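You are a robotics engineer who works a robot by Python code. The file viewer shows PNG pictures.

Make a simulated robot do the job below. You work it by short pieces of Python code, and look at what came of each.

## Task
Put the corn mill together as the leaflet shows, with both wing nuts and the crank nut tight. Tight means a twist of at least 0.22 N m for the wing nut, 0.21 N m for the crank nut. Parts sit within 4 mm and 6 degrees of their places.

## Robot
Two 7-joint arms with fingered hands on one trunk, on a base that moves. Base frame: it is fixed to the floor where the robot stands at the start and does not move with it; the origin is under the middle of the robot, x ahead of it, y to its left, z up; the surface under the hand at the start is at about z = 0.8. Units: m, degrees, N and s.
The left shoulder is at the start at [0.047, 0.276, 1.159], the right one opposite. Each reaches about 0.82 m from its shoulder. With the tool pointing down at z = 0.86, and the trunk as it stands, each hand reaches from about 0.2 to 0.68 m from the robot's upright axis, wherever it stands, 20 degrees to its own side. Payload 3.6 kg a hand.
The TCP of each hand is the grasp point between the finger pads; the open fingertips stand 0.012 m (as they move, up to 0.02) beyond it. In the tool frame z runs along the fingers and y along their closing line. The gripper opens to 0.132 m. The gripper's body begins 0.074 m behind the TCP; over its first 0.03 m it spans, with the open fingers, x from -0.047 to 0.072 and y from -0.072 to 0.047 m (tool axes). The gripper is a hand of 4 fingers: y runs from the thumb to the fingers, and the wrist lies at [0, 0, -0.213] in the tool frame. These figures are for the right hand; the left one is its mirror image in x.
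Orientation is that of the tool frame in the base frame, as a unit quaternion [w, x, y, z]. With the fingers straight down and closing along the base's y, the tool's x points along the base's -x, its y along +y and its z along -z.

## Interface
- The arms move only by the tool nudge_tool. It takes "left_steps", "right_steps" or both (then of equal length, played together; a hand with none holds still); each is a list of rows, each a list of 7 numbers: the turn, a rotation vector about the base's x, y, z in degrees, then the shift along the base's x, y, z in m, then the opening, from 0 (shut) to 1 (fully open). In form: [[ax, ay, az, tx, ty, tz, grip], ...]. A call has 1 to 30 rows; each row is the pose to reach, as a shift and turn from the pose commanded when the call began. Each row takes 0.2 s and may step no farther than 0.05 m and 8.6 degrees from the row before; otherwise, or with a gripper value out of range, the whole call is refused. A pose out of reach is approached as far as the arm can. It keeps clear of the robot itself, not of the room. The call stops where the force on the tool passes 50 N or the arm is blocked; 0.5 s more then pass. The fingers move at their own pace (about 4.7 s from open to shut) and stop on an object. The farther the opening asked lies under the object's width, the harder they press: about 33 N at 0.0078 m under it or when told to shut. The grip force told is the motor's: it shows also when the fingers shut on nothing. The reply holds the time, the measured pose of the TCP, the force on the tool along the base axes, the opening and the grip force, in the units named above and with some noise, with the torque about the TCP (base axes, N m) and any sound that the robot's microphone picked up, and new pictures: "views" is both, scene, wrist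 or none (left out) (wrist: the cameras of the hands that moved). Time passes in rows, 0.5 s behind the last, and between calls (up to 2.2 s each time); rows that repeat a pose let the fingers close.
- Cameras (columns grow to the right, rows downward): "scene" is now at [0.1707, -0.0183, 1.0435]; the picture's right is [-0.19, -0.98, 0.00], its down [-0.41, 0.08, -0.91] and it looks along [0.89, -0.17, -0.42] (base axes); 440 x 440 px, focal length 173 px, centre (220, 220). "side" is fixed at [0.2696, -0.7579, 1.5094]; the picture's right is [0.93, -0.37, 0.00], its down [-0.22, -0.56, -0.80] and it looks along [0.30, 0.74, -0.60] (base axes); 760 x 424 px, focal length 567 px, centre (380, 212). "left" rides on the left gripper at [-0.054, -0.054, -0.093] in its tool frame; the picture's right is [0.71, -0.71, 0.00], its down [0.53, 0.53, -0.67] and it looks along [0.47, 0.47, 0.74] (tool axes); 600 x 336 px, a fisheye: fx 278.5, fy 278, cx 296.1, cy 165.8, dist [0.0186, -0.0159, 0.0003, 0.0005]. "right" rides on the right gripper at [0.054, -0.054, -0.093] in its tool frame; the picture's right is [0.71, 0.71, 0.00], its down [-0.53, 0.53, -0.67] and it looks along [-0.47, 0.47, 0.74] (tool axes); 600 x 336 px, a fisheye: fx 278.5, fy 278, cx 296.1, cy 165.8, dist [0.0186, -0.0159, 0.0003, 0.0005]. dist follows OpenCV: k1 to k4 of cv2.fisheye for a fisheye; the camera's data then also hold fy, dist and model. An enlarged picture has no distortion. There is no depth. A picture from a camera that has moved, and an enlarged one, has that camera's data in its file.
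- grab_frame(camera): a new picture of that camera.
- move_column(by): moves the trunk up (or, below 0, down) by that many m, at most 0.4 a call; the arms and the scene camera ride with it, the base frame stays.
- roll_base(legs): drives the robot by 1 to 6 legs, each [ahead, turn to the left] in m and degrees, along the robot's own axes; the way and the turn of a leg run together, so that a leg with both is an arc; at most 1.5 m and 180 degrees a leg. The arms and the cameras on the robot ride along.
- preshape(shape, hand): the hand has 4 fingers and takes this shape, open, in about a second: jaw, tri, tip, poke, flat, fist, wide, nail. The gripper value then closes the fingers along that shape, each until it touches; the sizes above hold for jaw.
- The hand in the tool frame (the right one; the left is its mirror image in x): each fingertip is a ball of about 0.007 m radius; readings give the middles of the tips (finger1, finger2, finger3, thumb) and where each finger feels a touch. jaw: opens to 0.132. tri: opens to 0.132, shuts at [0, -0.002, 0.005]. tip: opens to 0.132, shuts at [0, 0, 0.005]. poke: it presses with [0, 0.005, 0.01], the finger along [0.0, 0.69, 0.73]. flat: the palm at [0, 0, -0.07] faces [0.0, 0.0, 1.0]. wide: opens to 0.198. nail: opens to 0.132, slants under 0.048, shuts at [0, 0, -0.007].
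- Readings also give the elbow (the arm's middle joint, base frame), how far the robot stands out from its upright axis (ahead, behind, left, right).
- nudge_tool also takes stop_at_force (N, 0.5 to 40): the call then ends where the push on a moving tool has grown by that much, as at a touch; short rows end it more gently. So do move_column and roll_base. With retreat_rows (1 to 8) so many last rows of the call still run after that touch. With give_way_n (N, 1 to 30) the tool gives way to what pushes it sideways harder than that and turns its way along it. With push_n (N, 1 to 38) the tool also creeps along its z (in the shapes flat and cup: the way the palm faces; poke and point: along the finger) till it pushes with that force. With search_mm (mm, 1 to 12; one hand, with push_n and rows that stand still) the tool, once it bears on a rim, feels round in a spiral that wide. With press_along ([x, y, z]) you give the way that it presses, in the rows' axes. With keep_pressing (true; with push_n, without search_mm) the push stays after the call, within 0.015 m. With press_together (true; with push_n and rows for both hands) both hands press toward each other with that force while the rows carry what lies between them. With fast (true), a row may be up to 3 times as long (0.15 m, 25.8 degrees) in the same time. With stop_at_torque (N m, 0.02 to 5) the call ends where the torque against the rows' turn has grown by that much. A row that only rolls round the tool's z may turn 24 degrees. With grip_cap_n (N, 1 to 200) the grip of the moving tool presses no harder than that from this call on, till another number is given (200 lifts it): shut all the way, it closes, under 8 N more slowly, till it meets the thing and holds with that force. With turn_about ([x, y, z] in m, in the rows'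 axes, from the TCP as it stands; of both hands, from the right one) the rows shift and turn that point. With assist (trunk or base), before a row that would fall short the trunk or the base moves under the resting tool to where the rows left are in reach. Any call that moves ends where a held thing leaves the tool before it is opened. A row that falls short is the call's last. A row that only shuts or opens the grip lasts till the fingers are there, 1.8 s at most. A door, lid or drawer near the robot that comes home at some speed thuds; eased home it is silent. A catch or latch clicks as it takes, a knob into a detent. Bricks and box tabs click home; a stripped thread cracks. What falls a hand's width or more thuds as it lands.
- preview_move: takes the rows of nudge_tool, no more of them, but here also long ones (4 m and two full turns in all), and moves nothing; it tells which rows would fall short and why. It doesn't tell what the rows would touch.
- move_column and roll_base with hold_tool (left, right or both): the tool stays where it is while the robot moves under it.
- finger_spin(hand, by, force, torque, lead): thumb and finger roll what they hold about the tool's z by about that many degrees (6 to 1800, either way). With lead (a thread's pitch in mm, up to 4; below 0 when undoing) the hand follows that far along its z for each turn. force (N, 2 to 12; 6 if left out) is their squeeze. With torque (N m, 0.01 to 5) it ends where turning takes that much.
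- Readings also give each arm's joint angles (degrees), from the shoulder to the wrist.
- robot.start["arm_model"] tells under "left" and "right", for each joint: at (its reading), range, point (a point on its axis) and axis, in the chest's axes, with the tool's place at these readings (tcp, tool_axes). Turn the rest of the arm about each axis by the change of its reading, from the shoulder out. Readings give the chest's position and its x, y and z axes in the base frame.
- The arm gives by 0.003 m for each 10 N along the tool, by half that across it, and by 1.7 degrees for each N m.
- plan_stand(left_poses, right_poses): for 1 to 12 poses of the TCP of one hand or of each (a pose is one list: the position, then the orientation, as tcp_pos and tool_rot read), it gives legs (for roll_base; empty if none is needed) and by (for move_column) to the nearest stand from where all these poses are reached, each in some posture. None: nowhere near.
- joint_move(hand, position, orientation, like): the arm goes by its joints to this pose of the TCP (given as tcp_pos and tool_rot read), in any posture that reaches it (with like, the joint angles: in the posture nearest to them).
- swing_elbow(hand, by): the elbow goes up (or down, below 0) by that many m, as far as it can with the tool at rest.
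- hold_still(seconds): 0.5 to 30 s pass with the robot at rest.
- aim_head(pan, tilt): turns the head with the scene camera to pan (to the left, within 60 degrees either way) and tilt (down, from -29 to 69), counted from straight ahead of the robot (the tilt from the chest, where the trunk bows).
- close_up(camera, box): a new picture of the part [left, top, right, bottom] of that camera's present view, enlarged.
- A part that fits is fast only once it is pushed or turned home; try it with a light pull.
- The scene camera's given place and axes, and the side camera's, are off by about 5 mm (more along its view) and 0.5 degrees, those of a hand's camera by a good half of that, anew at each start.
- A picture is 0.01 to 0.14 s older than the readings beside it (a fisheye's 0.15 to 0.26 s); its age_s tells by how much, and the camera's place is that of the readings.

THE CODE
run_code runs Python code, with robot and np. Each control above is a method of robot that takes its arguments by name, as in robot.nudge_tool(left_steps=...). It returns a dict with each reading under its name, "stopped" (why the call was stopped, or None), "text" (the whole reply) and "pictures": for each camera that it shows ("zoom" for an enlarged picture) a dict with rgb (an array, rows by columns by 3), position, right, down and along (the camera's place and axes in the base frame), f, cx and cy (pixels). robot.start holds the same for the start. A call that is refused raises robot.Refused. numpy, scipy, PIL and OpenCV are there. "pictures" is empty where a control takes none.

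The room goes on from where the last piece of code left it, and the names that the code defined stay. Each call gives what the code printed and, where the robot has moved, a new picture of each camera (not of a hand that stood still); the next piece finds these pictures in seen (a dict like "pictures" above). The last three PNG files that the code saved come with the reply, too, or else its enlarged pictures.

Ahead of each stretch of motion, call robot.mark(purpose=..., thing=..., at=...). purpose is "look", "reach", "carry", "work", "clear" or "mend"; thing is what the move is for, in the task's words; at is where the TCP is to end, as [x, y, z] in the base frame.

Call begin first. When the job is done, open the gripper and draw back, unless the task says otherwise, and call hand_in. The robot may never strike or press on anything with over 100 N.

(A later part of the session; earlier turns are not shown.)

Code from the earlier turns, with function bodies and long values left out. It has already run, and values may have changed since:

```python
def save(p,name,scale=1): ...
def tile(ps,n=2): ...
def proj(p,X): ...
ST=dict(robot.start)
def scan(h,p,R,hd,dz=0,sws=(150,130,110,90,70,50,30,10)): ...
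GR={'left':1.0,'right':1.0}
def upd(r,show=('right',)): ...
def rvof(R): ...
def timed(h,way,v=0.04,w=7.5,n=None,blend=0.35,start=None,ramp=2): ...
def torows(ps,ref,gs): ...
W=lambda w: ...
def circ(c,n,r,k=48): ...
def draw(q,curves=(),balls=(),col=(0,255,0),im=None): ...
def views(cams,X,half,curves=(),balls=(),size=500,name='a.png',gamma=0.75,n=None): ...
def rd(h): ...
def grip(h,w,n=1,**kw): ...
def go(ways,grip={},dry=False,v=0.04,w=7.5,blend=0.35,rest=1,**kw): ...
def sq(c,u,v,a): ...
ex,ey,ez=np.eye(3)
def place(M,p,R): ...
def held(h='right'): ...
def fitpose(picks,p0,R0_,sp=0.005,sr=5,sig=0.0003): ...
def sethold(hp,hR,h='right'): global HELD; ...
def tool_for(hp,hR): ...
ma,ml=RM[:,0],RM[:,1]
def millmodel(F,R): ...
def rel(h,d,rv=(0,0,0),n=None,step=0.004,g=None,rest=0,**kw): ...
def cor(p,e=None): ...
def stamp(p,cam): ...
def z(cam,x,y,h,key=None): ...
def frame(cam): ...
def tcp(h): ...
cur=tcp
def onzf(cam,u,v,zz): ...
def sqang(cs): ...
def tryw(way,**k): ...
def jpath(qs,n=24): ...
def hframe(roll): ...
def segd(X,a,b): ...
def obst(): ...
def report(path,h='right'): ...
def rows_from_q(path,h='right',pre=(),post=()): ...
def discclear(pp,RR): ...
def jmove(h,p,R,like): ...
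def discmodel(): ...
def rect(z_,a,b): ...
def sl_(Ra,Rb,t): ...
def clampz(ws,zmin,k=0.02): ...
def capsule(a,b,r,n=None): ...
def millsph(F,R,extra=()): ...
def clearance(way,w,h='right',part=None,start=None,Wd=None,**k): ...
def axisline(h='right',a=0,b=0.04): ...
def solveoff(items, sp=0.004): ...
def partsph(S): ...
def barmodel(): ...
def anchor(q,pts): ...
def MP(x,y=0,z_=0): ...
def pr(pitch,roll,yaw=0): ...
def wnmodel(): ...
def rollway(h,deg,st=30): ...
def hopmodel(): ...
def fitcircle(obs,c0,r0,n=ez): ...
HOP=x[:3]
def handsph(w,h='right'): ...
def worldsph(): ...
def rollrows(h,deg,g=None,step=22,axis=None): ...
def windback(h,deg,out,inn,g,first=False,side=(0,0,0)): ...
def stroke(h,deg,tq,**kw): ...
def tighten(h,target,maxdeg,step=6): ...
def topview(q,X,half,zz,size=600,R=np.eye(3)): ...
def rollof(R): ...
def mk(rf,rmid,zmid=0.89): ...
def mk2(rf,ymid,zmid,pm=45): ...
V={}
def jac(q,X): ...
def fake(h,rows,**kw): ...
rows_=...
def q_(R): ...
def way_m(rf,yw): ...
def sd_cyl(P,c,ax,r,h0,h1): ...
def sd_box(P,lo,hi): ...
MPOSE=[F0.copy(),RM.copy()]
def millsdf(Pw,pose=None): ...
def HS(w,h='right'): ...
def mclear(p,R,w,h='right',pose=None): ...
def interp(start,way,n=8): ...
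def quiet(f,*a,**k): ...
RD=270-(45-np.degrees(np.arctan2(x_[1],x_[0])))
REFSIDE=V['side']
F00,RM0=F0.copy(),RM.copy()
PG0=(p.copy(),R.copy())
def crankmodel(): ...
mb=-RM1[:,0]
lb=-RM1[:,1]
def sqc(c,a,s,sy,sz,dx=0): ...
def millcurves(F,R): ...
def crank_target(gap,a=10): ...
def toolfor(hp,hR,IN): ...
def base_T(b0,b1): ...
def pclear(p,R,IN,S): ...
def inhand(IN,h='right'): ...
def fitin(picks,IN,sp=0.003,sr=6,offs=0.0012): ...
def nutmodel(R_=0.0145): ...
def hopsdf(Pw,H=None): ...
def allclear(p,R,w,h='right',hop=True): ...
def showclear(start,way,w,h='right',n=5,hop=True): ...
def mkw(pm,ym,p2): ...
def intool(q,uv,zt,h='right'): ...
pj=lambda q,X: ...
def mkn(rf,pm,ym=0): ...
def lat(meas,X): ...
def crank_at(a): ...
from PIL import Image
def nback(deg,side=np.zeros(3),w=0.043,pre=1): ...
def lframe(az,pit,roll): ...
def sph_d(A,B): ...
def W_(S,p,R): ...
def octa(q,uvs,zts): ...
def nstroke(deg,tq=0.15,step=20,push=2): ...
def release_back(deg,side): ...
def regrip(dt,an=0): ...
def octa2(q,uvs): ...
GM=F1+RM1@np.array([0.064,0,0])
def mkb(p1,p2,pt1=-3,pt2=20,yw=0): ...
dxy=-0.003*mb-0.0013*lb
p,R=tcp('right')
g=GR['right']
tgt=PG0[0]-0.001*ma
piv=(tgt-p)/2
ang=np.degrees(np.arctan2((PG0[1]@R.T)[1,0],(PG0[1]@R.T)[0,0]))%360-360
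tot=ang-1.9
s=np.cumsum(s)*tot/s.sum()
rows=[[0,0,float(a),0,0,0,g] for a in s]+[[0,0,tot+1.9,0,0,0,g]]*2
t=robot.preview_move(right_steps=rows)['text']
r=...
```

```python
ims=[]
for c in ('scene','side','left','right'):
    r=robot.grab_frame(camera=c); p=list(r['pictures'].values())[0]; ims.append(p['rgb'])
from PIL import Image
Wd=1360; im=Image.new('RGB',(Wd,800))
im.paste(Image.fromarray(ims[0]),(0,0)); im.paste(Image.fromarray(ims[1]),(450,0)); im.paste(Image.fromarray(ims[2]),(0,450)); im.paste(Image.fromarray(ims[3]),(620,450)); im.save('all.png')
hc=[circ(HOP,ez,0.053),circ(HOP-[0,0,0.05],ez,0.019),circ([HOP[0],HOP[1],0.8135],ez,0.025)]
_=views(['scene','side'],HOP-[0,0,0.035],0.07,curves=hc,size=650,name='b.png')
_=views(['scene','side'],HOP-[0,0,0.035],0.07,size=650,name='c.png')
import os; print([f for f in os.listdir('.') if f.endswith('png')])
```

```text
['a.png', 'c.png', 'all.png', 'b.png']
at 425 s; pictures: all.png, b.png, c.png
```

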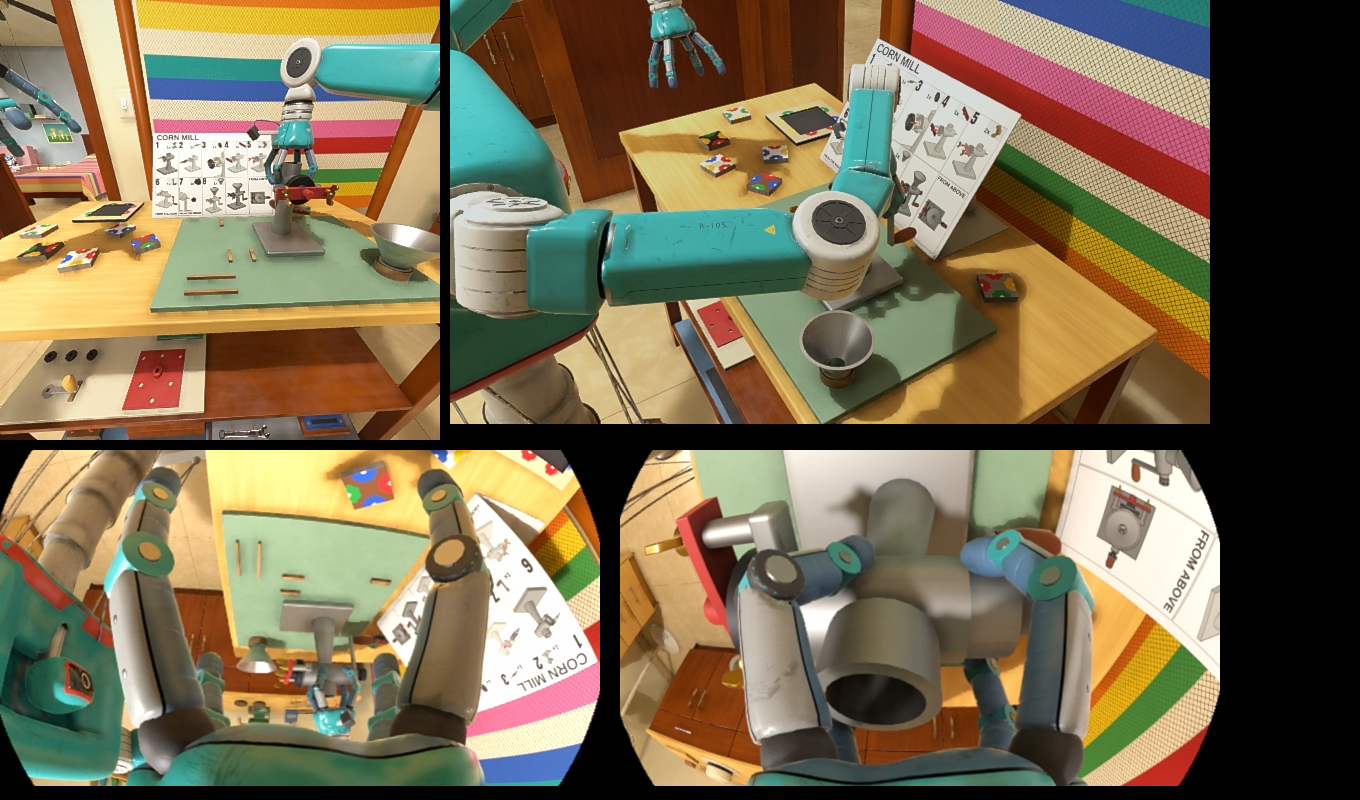

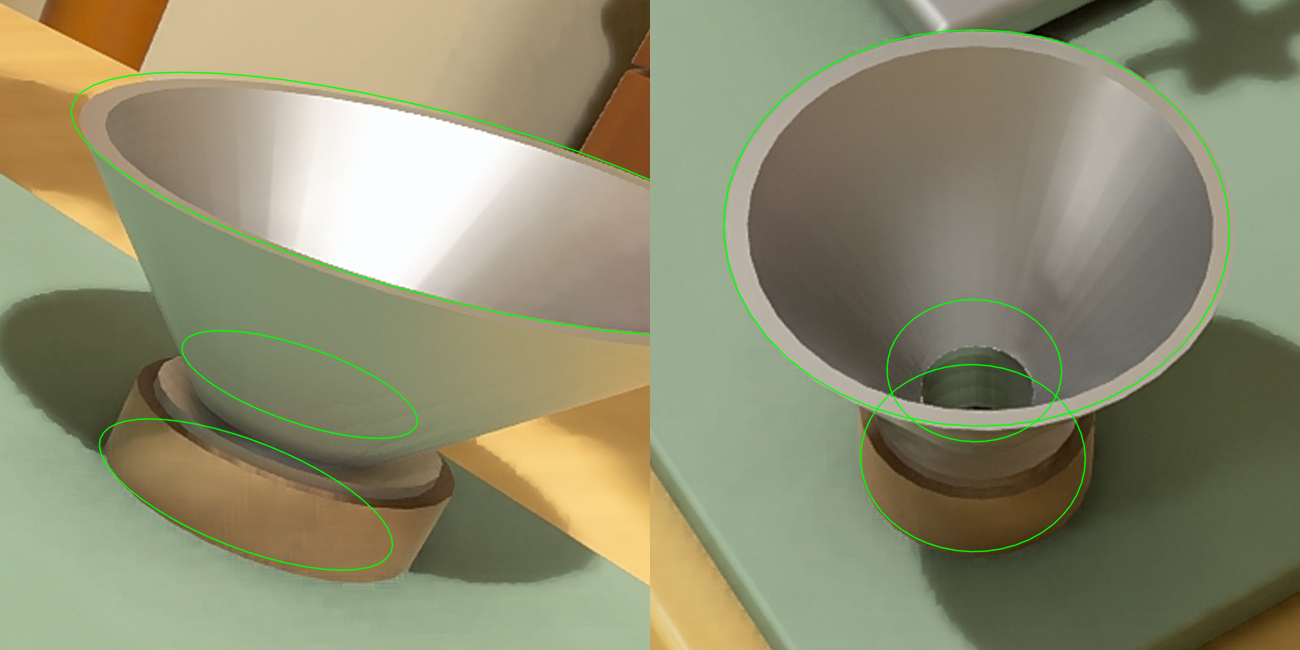

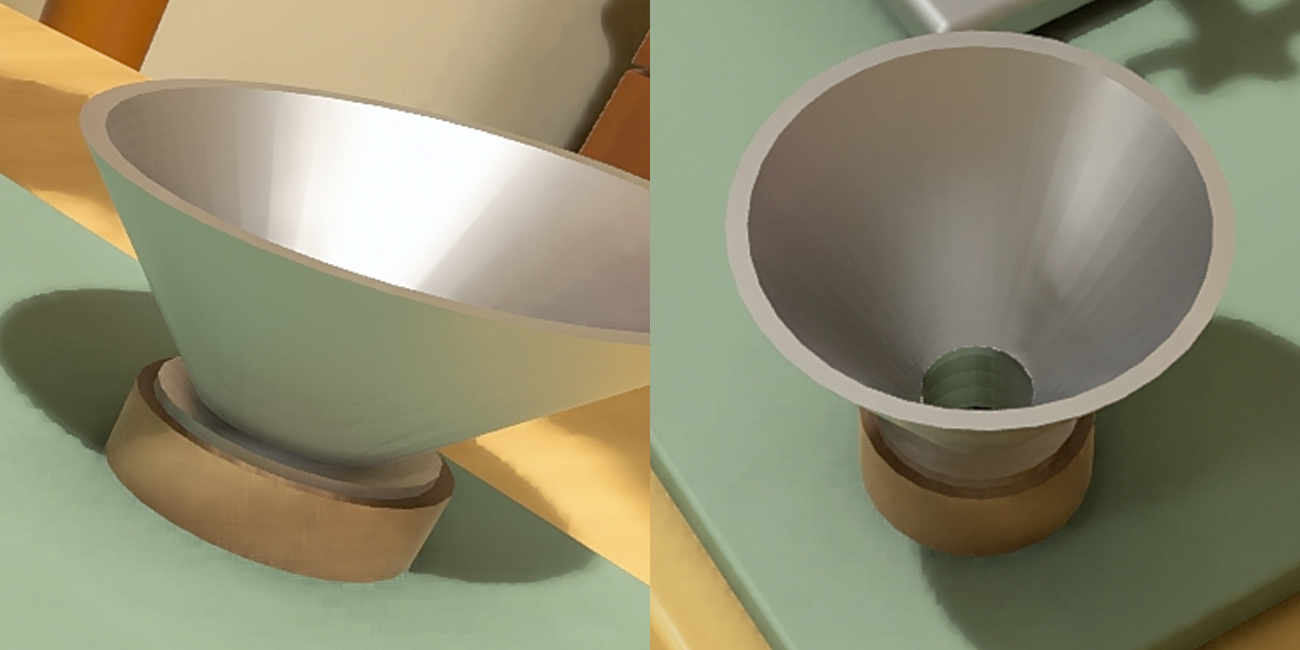

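```python
r=robot.close_up(camera='scene',box=[195,172,275,220]); Image.fromarray(r['pictures']['zoom']['rgb']).resize((1320,792),Image.LANCZOS).save('a.png'); print(r['pictures']['zoom']['rgb'].shape)
r=robot.close_up(camera='scene',box=[150,205,230,222]); a=r['pictures']['zoom']['rgb']; Image.fromarray(a).resize((a.shape[1]*3,a.shape[0]*3),Image.LANCZOS).save('b.png')
r=robot.close_up(camera='side',box=[430,135,490,195]); a=r['pictures']['zoom']['rgb']; Image.fromarray(a).resize((800,int(800*a.shape[0]/a.shape[1])),Image.LANCZOS).save('c.png')
```

```text
(440, 440, 3)
at 425 s; pictures: a.png, b.png, c.png
```

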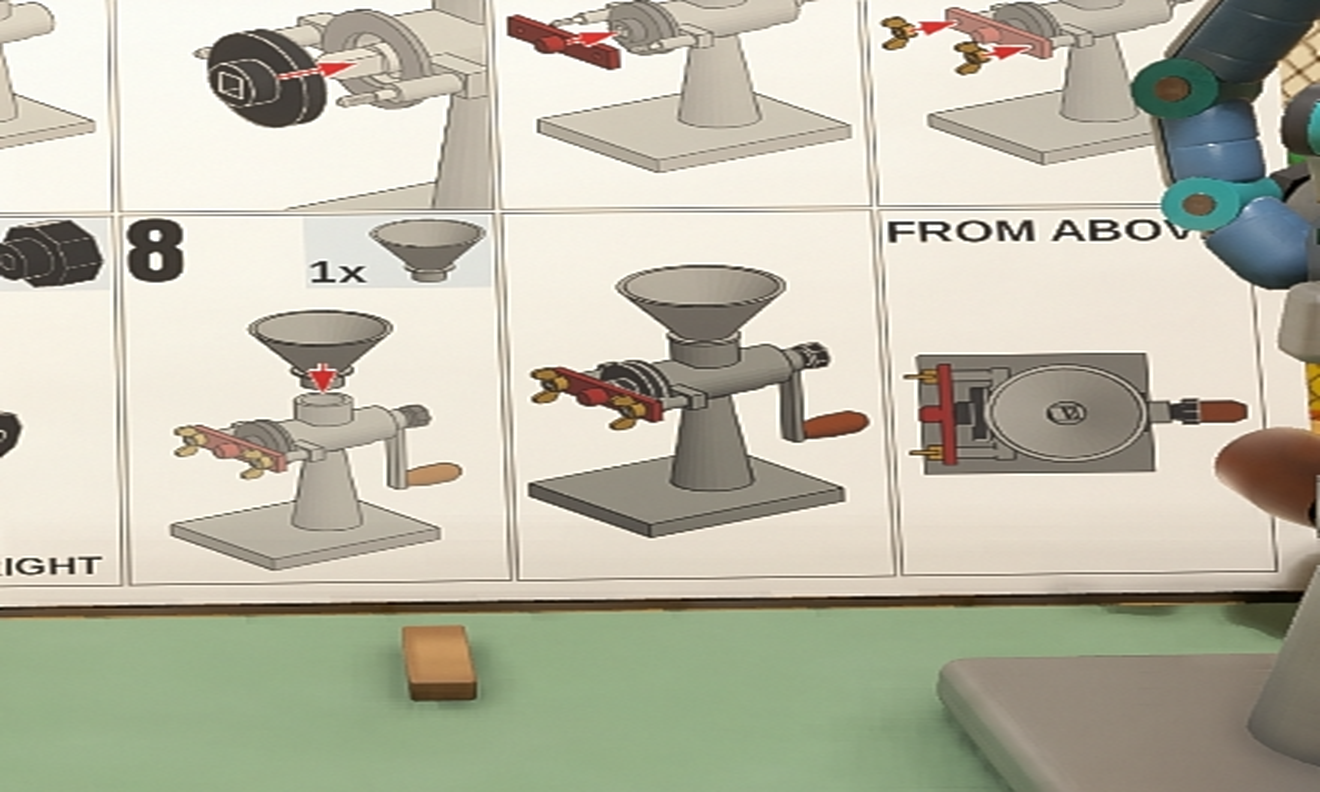

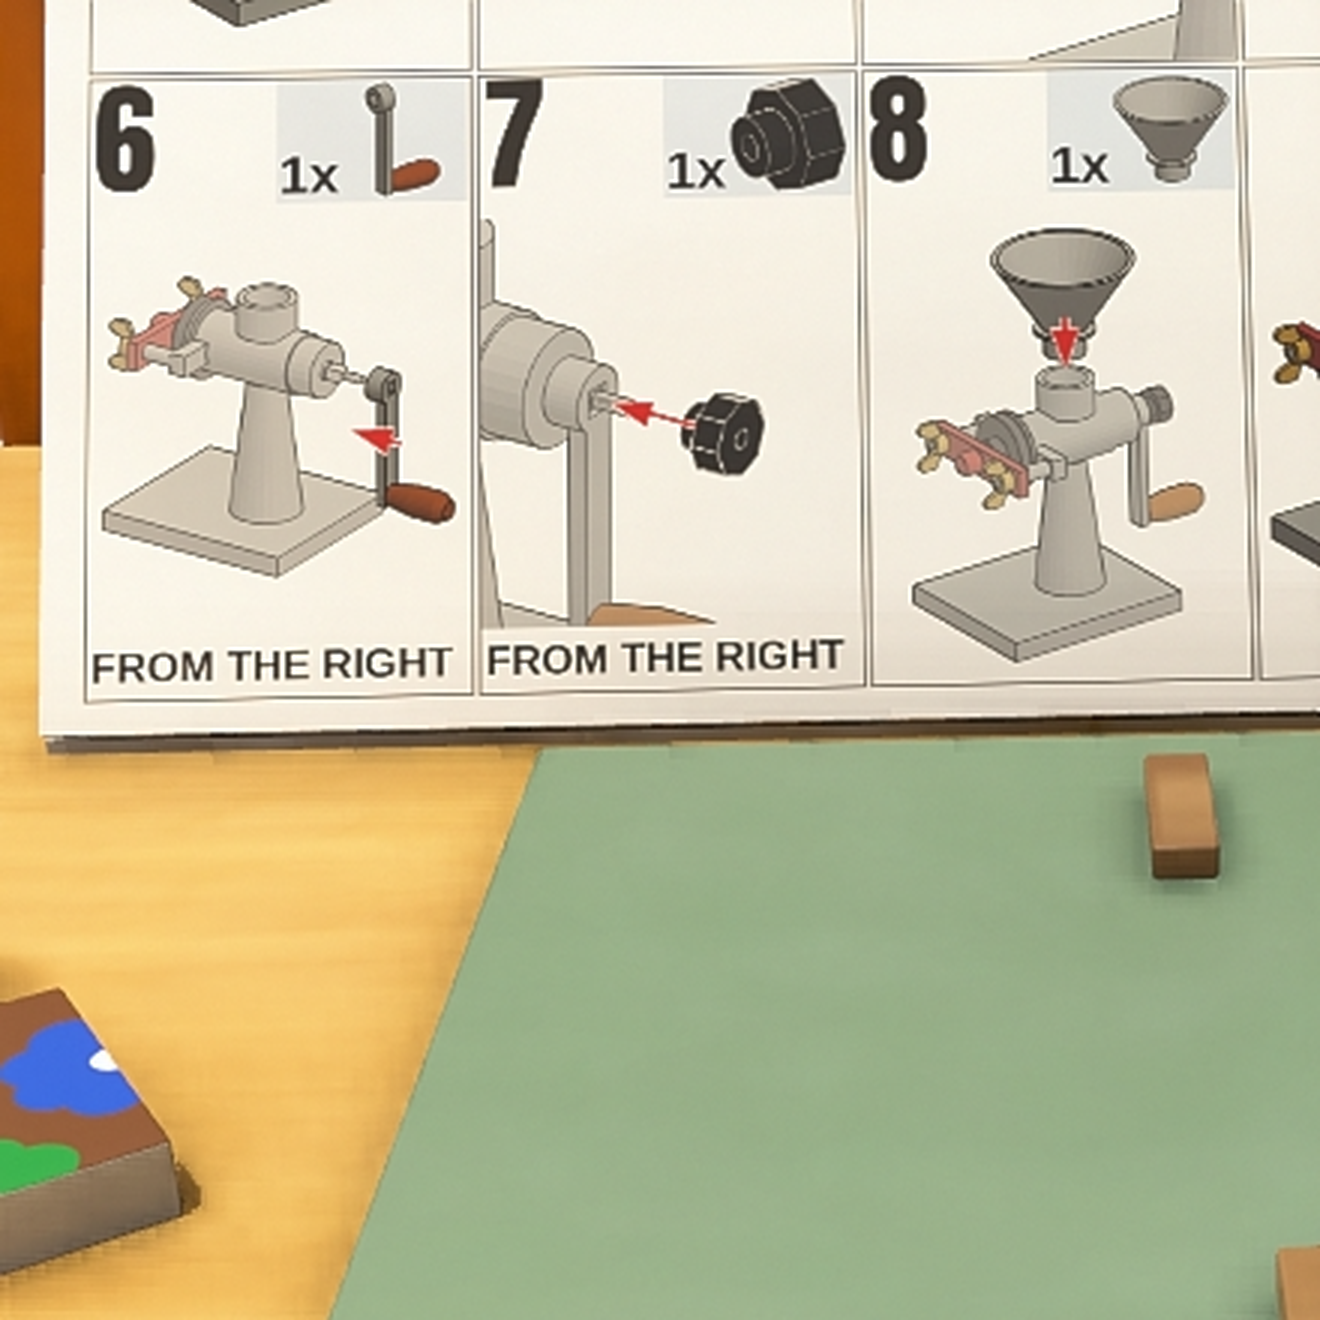

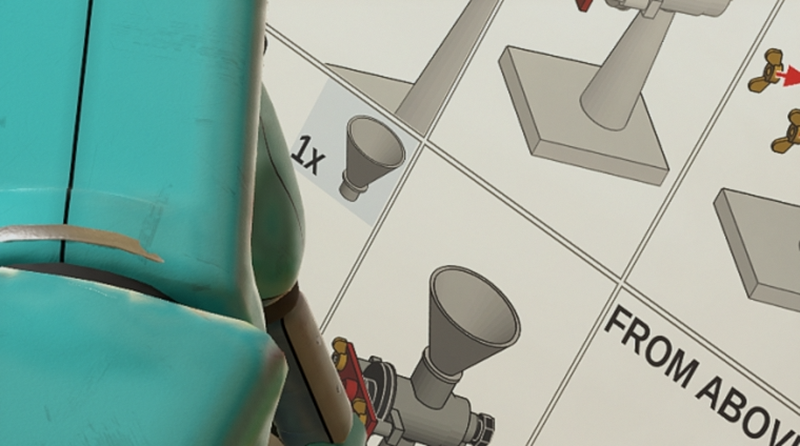

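```python
MPOSE[:]=[F00,RM0]
for w_ in (0.132,0.105,0.095,0.085):
    S=HS(w_); m=(abs(S[:,1])<0.004)&(S[:,0]>0)
    print(w_,np.round(S[m][:,[0,2,3]]*1000).astype(int).tolist())
p0,Rc=tcp('right'); RH=pr(90,RD); print(rvof(RH@Rc.T))
SOCK=F00+RM0@np.array([0.051,0,0.0457]); print(SOCK)
up=p0+[0,0,0.066]
way=[(up,Rc),(up+[-0.02,-0.06,0.012],RH),(HOP+[0.01,0.02,0.085],RH),(HOP+[0,0,0.04],RH)]
_=showclear((p0,Rc),way[:1],0.081,n=12)
_=showclear((up,Rc),way[1:],0.132,n=6)
go({'right':way},dry=True)
way2=way+[(HOP-[0,0,0.008],RH),(HOP+[0,0,0.05],RH),(HOP+[0.02,0.03,0.19],RH),(SOCK+[0,0,0.095],RH),(SOCK+[0,0,0.055],RH)]
go({'right':way2},dry=True)
hd=18.8
print('hopper');scan('right',HOP-[0,0,0.008]-np.array([0.0065,-0.017,0]),RH,0)
print('socket');scan('right',SOCK+[0,0,0.095],RH,0)
print({k:ST[k] for k in ST if 'chest' in k or 'elbow' in k or 'column' in k})
```

```text
0.132 [[73, 5, 8], [74, -1, 8], [74, -7, 8], [75, -13, 8], [75, -13, 9], [73, -19, 9], [71, -25, 9], [68, -30, 9], [66, -36, 9], [64, -42, 9], [64, -42, 11], [59, -47, 11], [54, -51, 11], [50, -56, 11], [45, -61, 11], [40, -65, 11], [35, -70, 11], [37, -84, 10], [37, -94, 10], [37, -104, 10]]
0.105 [[60, 5, 8], [61, 0, 8], [63, -6, 8], [65, -11, 8], [65, -11, 9], [65, -17, 9], [64, -22, 9], [63, -28, 9], [62, -34, 9], [61, -40, 9], [61, -40, 11], [57, -45, 11], [52, -50, 11], [48, -55, 11], [44, -60, 11], [39, -65, 11], [35, -70, 11], [37, -84, 10], [37, -94, 10], [37, -104, 10]]
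0.095 [[54, 5, 8], [57, 0, 8], [59, -5, 8], [62, -10, 8], [62, -10, 9], [62, -16, 9], [61, -22, 9], [61, -27, 9], [60, -33, 9], [60, -39, 9], [60, -39, 11], [56, -44, 11], [52, -49, 11], [47, -54, 11], [43, -60, 11], [39, -65, 11], [35, -70, 11], [37, -84, 10], [37, -94, 10], [37, -104, 10]]
0.085 [[50, 5, 8], [52, 0, 8], [55, -5, 8], [58, -10, 8], [58, -10, 9], [58, -15, 9], [59, -21, 9], [59, -27, 9], [59, -32, 9], [59, -38, 9], [59, -38, 11], [55, -43, 11], [51, -49, 11], [47, -54, 11], [43, -59, 11], [39, -65, 11], [35, -70, 11], [37, -84, 10], [37, -94, 10], [37, -104, 10]]
[ 0.2635 -0.7355 -0.8051]
[ 0.5875 -0.0869  0.9987]
mill [0, 2, 3, 5, 8, 10, 10, 10, 10, 10, 11, 14]
hop  [129, 132, 135, 138, 141, 145, 148, 151, 154, 158, 162, 165]
mat  [129, 135, 140, 146, 151, 157, 162, 168, 173, 179, 184, 190]
mill [35, 33, 30, 24, 21, 20, 8, 7, 24, 24, 25, 27, 28, 30, 32, 34, 36, 39]
hop  [143, 139, 135, 132, 130, 128, 115, 105, 97, 88, 80, 72, 64, 57, 50, 43, 37, 32]
mat  [191, 193, 196, 198, 200, 202, 194, 185, 177, 168, 160, 152, 144, 137, 129, 122, 114, 107]
11 rows: every row is in reach
21 rows: every row is in reach
hopper
   150 [ 130.   67. -161.  123.  109.  -32.   98.] -- [ 0.37 -0.38  1.34]
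   130 [ 116.   82. -138.  124.   96.  -49.  105.] OK [ 0.36 -0.45  1.28]
   110 [ 76.  89. -88. 125.  89. -68. 106.] OK [ 0.34 -0.5   1.2 ]
   90 [ 39.  81. -41. 124.  83. -87. 104.] OK [ 0.33 -0.51  1.12]
   70 [  25.   66.  -18.  123.   75. -105.  101.] OK [ 0.32 -0.5   1.03]
   50 [  21.   50.   -5.  123.   63. -122.   94.] -- [ 0.31 -0.45  0.96]
   30 [  21.   33.    6.  123.   46. -137.   80.] -- [ 0.3  -0.39  0.9 ]
   10 [  24.   16.   16.  123.   18. -147.   55.] -- [ 0.29 -0.31  0.87]
socket
   150 [ 137.   43. -147.   77.  155.  -69.   73.] OK [ 0.36 -0.25  1.38]
   130 [ 128.   52. -126.   77.  137.  -76.   84.] OK [ 0.38 -0.29  1.35]
   110 [ 116.   57. -102.   77.  120.  -87.   93.] OK [ 0.41 -0.31  1.31]
   90 [101.  56. -76.  77. 106. -99.  98.] OK [ 0.43 -0.32  1.25]
   70 [  88.   51.  -53.   77.   92. -112.  100.] OK [ 0.44 -0.31  1.2 ]
   50 [  79.   42.  -32.   76.   76. -125.   98.] -- [ 0.45 -0.29  1.15]
   30 [  75.   31.  -14.   76.   56. -136.   91.] -- [ 0.45 -0.25  1.11]
   10 [  73.   20.    2.   76.   29. -145.   76.] -- [ 0.44 -0.2   1.09]
{'left_elbow': [0.1171, 0.5238, 1.2292], 'right_elbow': [0.4416, -0.3189, 1.1083], 'chest position': [0.0123, -0.0138, 1.1359], 'chest axes': [[0.9472, 0.3187, -0.0345], [-0.3189, 0.9478, 0.0004], [0.0329, 0.0107, 0.9994]]}
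at 425 s; pictures: scene, side
```

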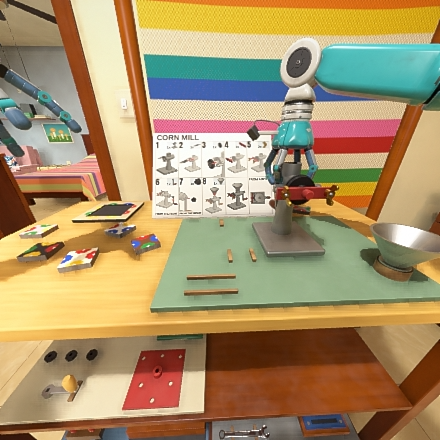

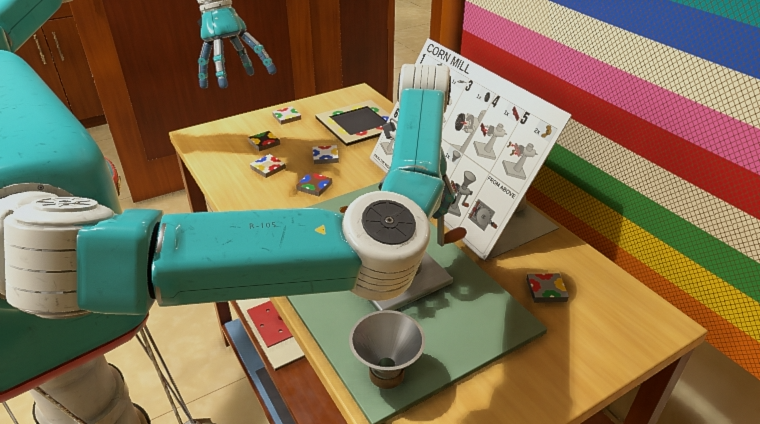

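```python
p0,Rc=tcp('right'); up=p0+[0,0,0.074]
robot.mark(purpose='clear',thing='corn mill body',at=[float(x) for x in up])
r=grip('right',0.081,2)
print({k:r[k] for k in r if 'touch' in k})
if not any('touch' in k and k.startswith('right') and r[k] for k in r):
    p0,Rc=tcp('right'); up=p0+[0,0,0.074]
    pre=HOP+[0,0,0.035]
    way=[(up,Rc),(up+[-0.02,-0.06,0.012],RH),(HOP+[0.03,0.06,0.125],RH),(HOP+[0.003,0.006,0.075],RH),(pre,RH)]
    ps=timed('right',way,0.03,7.5,None,0.35); ps+= [ps[-1]]*2
    gs=[W(0.081) if (p[2]<p0[2]+0.05 and np.linalg.norm((p-p0)[:2])<0.02) else 1.0 for p,R in ps]
    print(len(ps),[(int(1000*allclear(p,R,0.081 if g<1 else 0.132)[0]),int(1000*allclear(p,R,0.1)[0]),round(g,2)) for (p,R),g in zip(ps,gs)])
    robot.mark(purpose='reach',thing='hopper',at=[float(x) for x in HOP-[0,0,0.008]])
    r=robot.nudge_tool(right_steps=torows(ps,cur('right'),gs)); GR['right']=1.0; upd(r,('right',))
    hc=[circ(HOP,ez,0.053),circ(HOP,ez,0.0485),circ(HOP-[0,0,0.06],ez,0.012),circ([HOP[0],HOP[1],0.8135],ez,0.025)]
    _=views(['right','side'],HOP-[0,0,0.015],0.075,curves=hc,size=700,name='b.png')
    _=views(['scene','side','left'],SOCK-[0,0,0.04],0.11,curves=millcurves(F00,RM0),size=520,name='c.png')
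```

```text
t 427.2 stopped: None | left_mean force: [-0.15, 0.12, 0.08] / right_mean force: [0.69, -0.04, -0.65] / right joints allow a turn about the tool's z of: [80.0, -270.0] / stops so far: 1
  right [ 0.599  -0.0847  0.9506] z [-0.005 -0.005 -1.   ] x [ 0.582  0.813 -0.007] F [0.3, 0.5, -0.8] T [0.01, -0.01, 0.01] w 0.081 g 0.0 q [70.7, 46.4, -49.6, 79.6, 78.3, -102.9, 97.4]
  tips [[0.0469, -0.0005, 0.0048], [0.0006, 0.0471, 0.0054], [-0.047, -0.0001, 0.005], [0.0002, -0.0461, 0.0048]]
{}
16 [(2, -2, 0.61), (8, 7, 0.61), (34, 20, 1.0), (37, 25, 1.0), (27, 22, 1.0), (21, 21, 1.0), (17, 24, 1.0), (27, 41, 1.0), (41, 39, 1.0), (28, 33, 1.0), (29, 39, 1.0), (37, 45, 1.0), (38, 46, 1.0), (40, 48, 1.0), (40, 48, 1.0), (40, 48, 1.0)]
t 430.5 stopped: None | left_mean force: [0.4, 0.44, -0.12] / right_mean force: [0.02, -0.06, -0.57] / right joints allow a turn about the tool's z of: [70.0, -270.0] / stops so far: 1
  right [ 0.4698 -0.2697  0.9331] z [ 0.003  0.006 -1.   ] x [0.59  0.808 0.007] F [-0.6, 0.2, -1.0] T [0.03, 0.02, -0.01] w 0.1314 g 0.1 q [52.8, 91.5, -51.9, 123.2, 93.9, -82.8, 100.2]
at 431 s; pictures: scene, right, side, b.png, c.png
```

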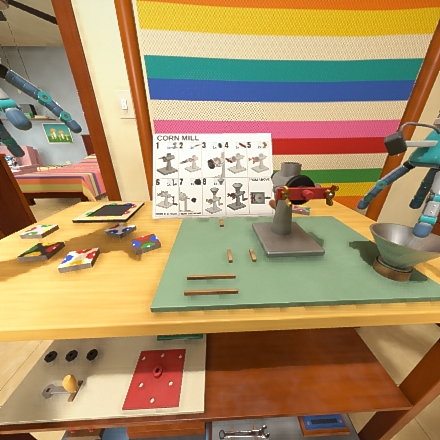

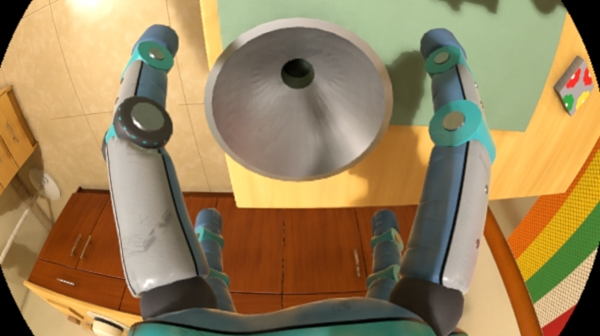

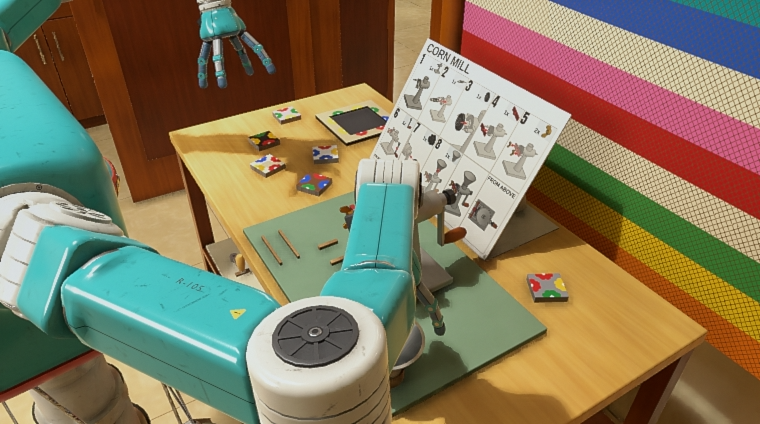

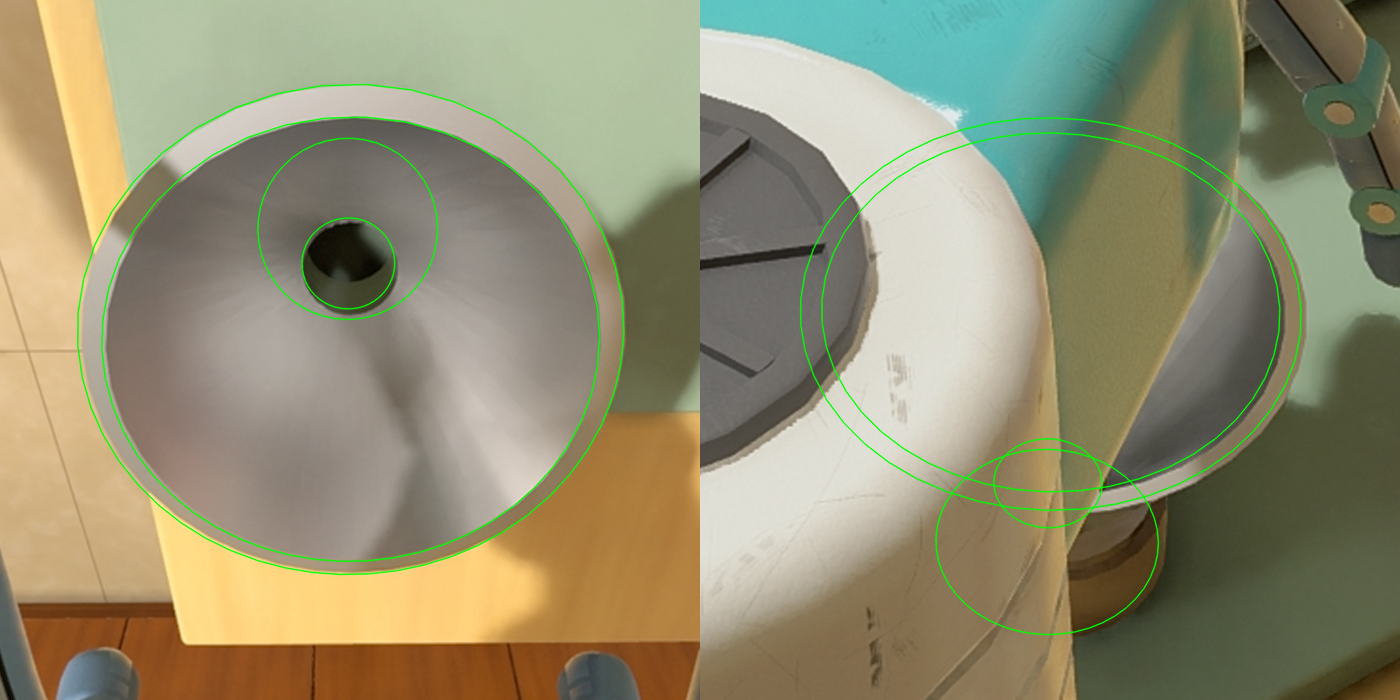

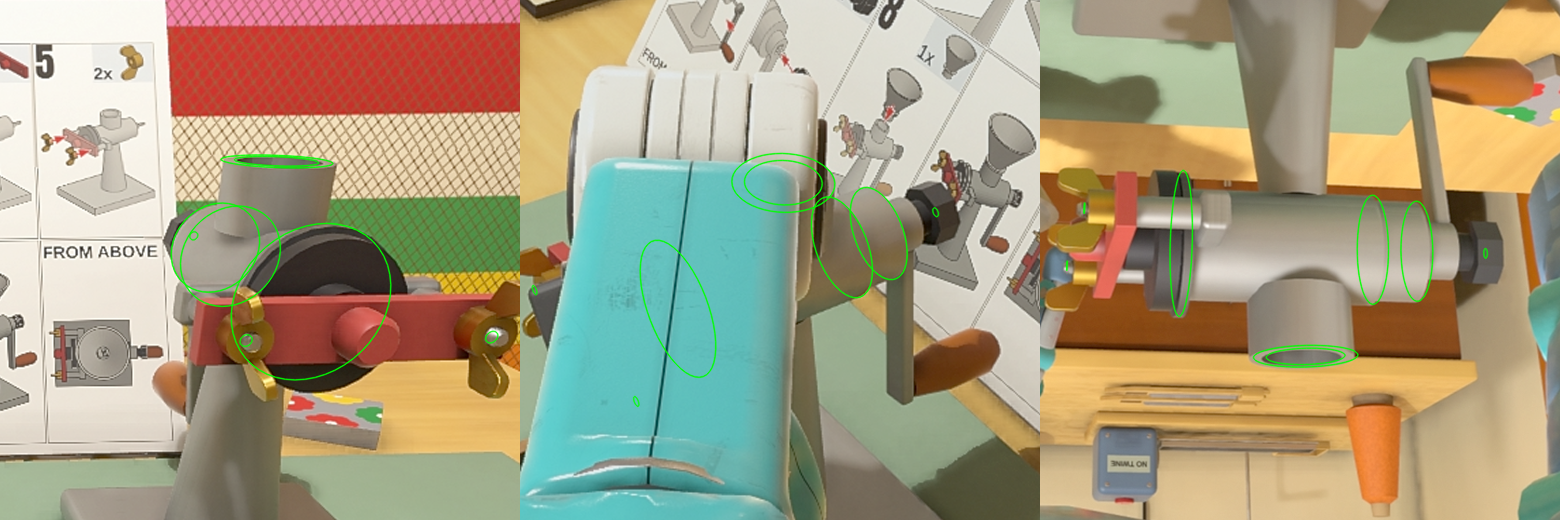

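```python
pg=HOP-[0,0,0.008]
robot.mark(purpose='reach',thing='hopper',at=[float(x) for x in pg])
r=go({'right':[(HOP+[0,0,0.012],RH),(pg,RH)]},grip={'right':W(0.118)},v=0.014,rest=1)
print({k:r[k] for k in r if 'touch' in k})
_=views(['right','scene'],HOP-[0,0,0.015],0.085,curves=hc,size=700,name='b.png')
```

```text
t 432.4 stopped: None | right_touch: [-, -, [-0.0726, 0.0004, 0.0091], -] / right joints allow a turn about the tool's z of: [70.0, -270.0] / stops so far: 1
  right [ 0.47   -0.2716  0.8869] z [ 0.    -0.006 -1.   ] x [ 0.589  0.808 -0.005] F [-0.3, -0.5, 2.0] T [-0.11, 0.07, 0.02] w 0.1199 g 0.1 q [48.5, 88.0, -54.9, 122.1, 87.1, -79.2, 101.2]
  miss [-0.3 -0.4  1.2] [-0.3   0.02 -0.15]
{'right_touch': [None, None, [-0.0726, 0.0004, 0.0091], None]}
at 432 s; pictures: scene, right, side, b.png
```

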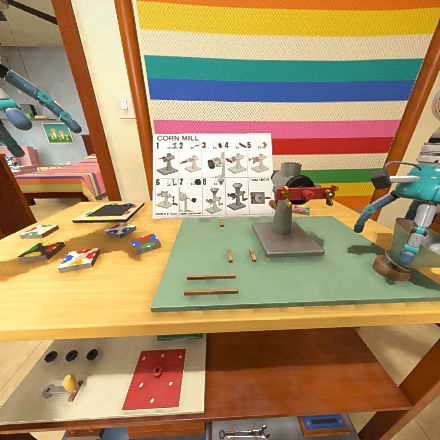

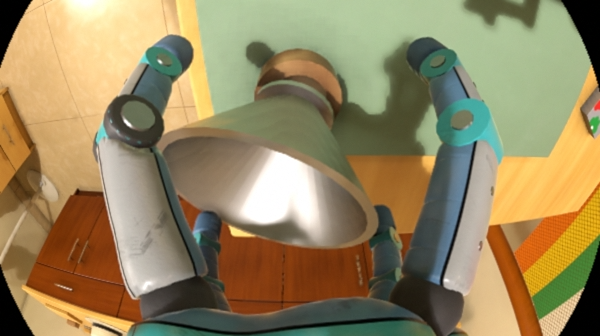

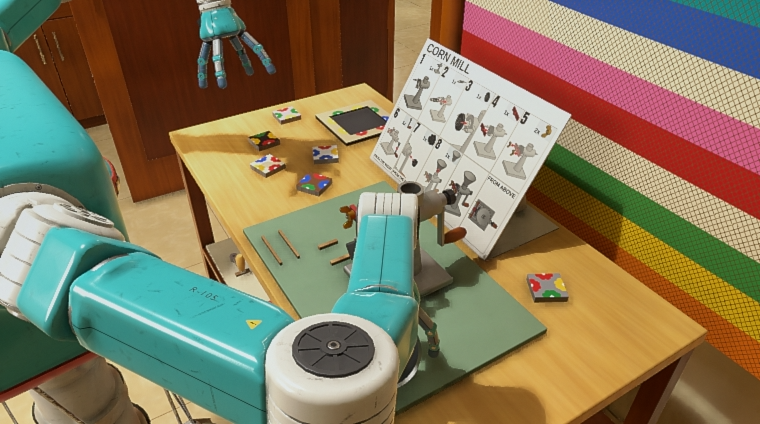

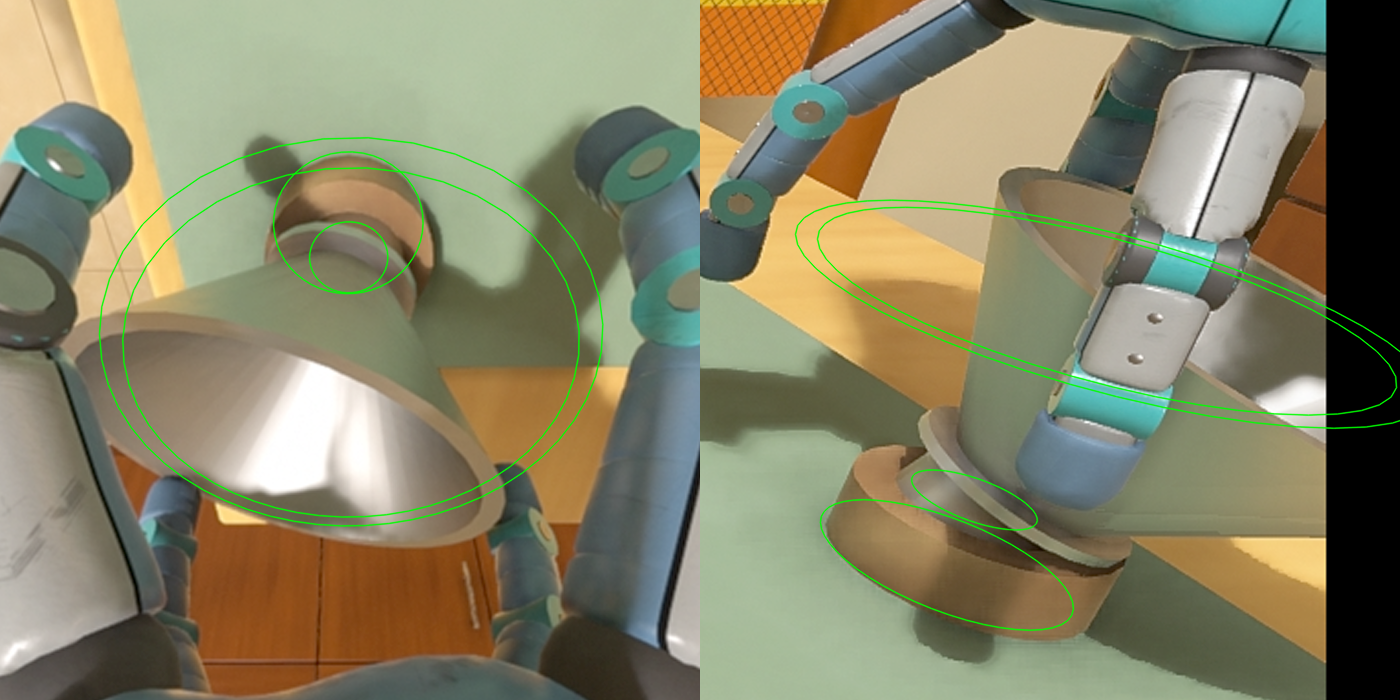

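```python
print(r['text'])
_=views(['right'],HOP+[-0.012,-0.018,-0.015],0.085,size=1000,name='b.png')
_=views(['scene','left'],np.array([HOP[0],HOP[1],0.85]),0.075,size=700,name='c.png')
```

```text
t: 432.4
left_tcp_pos: [0.3952, 0.3298, 1.0508]
left_tool_rot: [0.148, 0.956, -0.237, 0.09]
left_ft_force: [0.2, -0.9, 0.1]
left_ft_torque: [0.0, -0.03, 0.01]
left_width: 0.1319
left_gripper_force: 0.0
left_shape: jaw
left_fingertips: [[-0.0737, -0.0001, 0.0051], [-0.0003, 0.0724, 0.005], [0.0729, 0.0, 0.0049], [0.0002, -0.0724, 0.0059]]
left_joint angles: [91.6, 65.6, -73.0, 96.0, -63.7, 78.6, 92.9]
left_elbow: [0.1171, 0.5238, 1.2292]
right_tcp_pos: [0.4725, -0.2727, 0.8857]
right_tool_rot: [0.003, 0.891, 0.453, -0.001]
right_ft_force: [-0.3, -0.5, 2.0]
right_ft_torque: [-0.11, 0.07, 0.02]
right_width: 0.1199
right_gripper_force: 0.1
right_shape: jaw
right_fingertips: [[0.066, 0.0003, 0.0063], [-0.0001, 0.0662, 0.0047], [-0.071, 0.0005, 0.0043], [0.0004, -0.0663, 0.0048]]
right_touch: [-, -, [-0.0726, 0.0004, 0.0091], -]
right_joint angles: [48.5, 88.0, -54.9, 122.1, 87.1, -79.2, 101.2]
right_elbow: [0.3283, -0.5106, 1.1579]
right joints allow a turn about the tool's z of: [70.0, -270.0]
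trunk travel left (down, up): [-0.414, 0.262]
robot x, y, heading: [0.0065, -0.0173, 18.8]
stands out: [0.544, 0.252, 0.547, 0.646]
chest position: [0.0105, -0.0142, 1.1372]
chest axes: [[0.9473, 0.3188, -0.0331], [-0.3189, 0.9478, -0.0001], [0.0313, 0.0107, 0.9995]]
head pan, tilt: [-11.0, 25.0]
stops so far: 1
at 432 s; pictures: b.png, c.png
```

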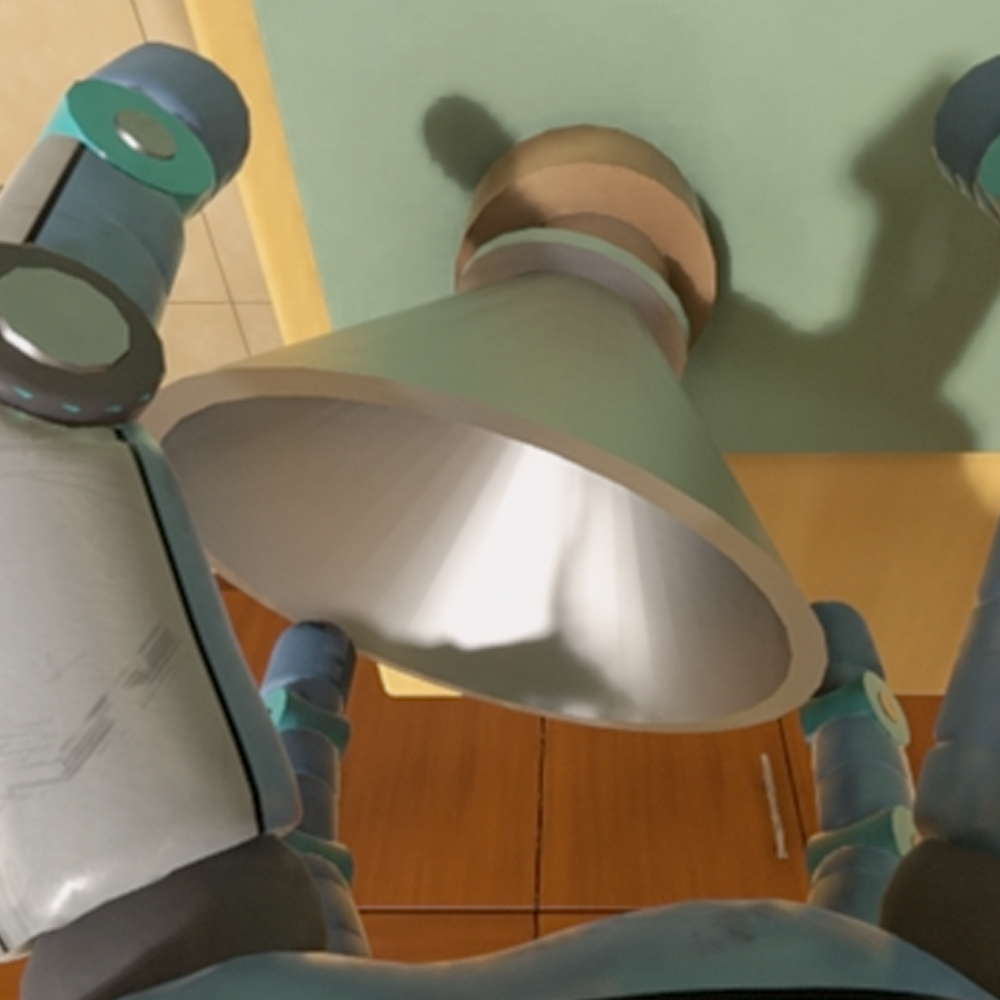

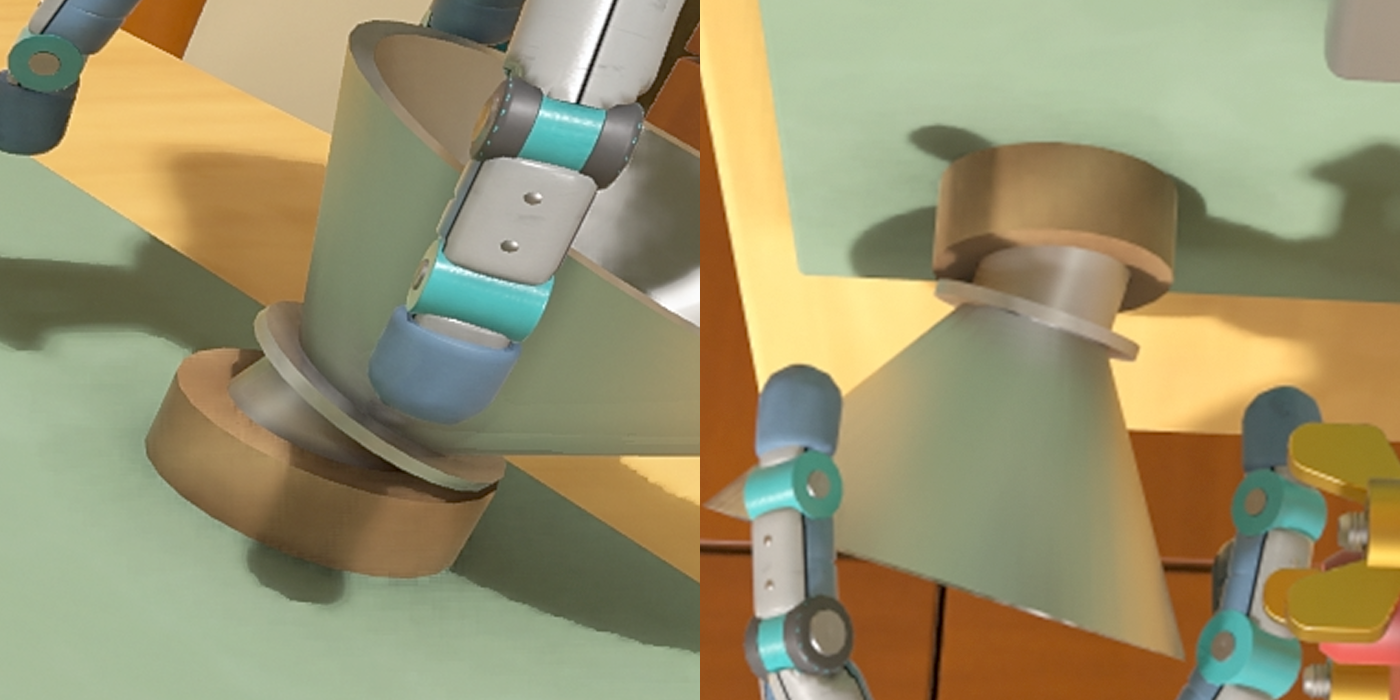

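```python
from scipy.optimize import least_squares
outer=np.array([(160,395),(245,368),(350,372),(500,412),(620,465),(740,540),(810,610),(827,655),(800,707),(700,732),(560,722),(450,693),(370,660),(260,600),(215,570)],float)
inner=np.array([(165,440),(250,398),(400,408),(560,455),(700,535),(790,650),(760,700),(660,722)],float)
def pjs(q,C): return np.array([pj(q,x) for x in C])
def cdist(q,C,pts):
    uv=np.asarray(proj(cor(q),C)).reshape(-1,2) if np.asarray(proj(cor(q),C)).shape[-1]==2 else pjs(q,C)
    a,b=uv[:-1],uv[1:];out=[]
    for p in pts:
        t=np.clip(((p-a)*(b-a)).sum(1)/((b-a)**2).sum(1),0,1);out.append(np.linalg.norm(p-a-t[:,None]*(b-a),axis=1).min())
    return np.array(out)
def hopc(c,n): return [circ(c,n,0.053),circ(c,n,0.0485),circ(c-0.0595*n,n,0.0215),circ(c-0.0625*n,n,0.0215),circ(c-0.0625*n,n,0.0155),circ(c-0.078*n,n,0.0155)]
def nn(x): n=np.array([x[3],x[4],1.]);return n/np.linalg.norm(n)
def res(x):
    return np.r_[cdist(V['right'],circ(x[:3],nn(x),0.053,120),outer),cdist(V['right'],circ(x[:3],nn(x),0.0485,120),inner)]
s=least_squares(res,np.r_[HOP+[-0.012,-0.018,0.003],-0.2,-0.3],x_scale=[1e-3]*3+[0.02]*2)
c_,n_=s.x[:3],nn(s.x);print(c_,n_,np.degrees(np.arccos(n_[2])),np.degrees(np.arctan2(n_[1],n_[0])),np.abs(s.fun).mean())
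print('collar underside centre',c_-0.0625*n_,'CoM (0.03 below rim)',c_-0.03*n_,'off ring axis',np.linalg.norm((c_-0.03*n_-HOP)[:2]))
p,R=tcp('right');print('tip3',p+R@np.array([-0.071,0.0005,0.0043]),'touch',p+R@np.array([-0.0726,0.0004,0.0091]))
d_=np.array([n_[0],n_[1],0]);d_/=np.linalg.norm(d_);e_=d_-n_*(d_@n_);e_/=np.linalg.norm(e_);print('low rim outer',c_+0.053*e_,'inner',c_+0.0485*e_)
save(tile([draw(V[c],hopc(c_,n_)+[circ([HOP[0],HOP[1],0.8313],ez,r_) for r_ in (0.017,0.025)],()) for c in ('scene','left')],2),'c.png')
```

```text
[ 0.4553 -0.2934  0.898 ] [-0.224  -0.2947  0.929 ] 21.72333929673026 -127.23629944375497 1.79972986658122
collar underside centre [ 0.4693 -0.275   0.84  ] CoM (0.03 below rim) [ 0.462  -0.2846  0.8702] off ring axis 0.015707447606710306
tip3 [ 0.4286 -0.3293  0.883 ] touch [ 0.4276 -0.3306  0.8782]
low rim outer [ 0.4255 -0.3326  0.8784] inner [ 0.428  -0.3293  0.8801]
at 432 s; pictures: c.png
```

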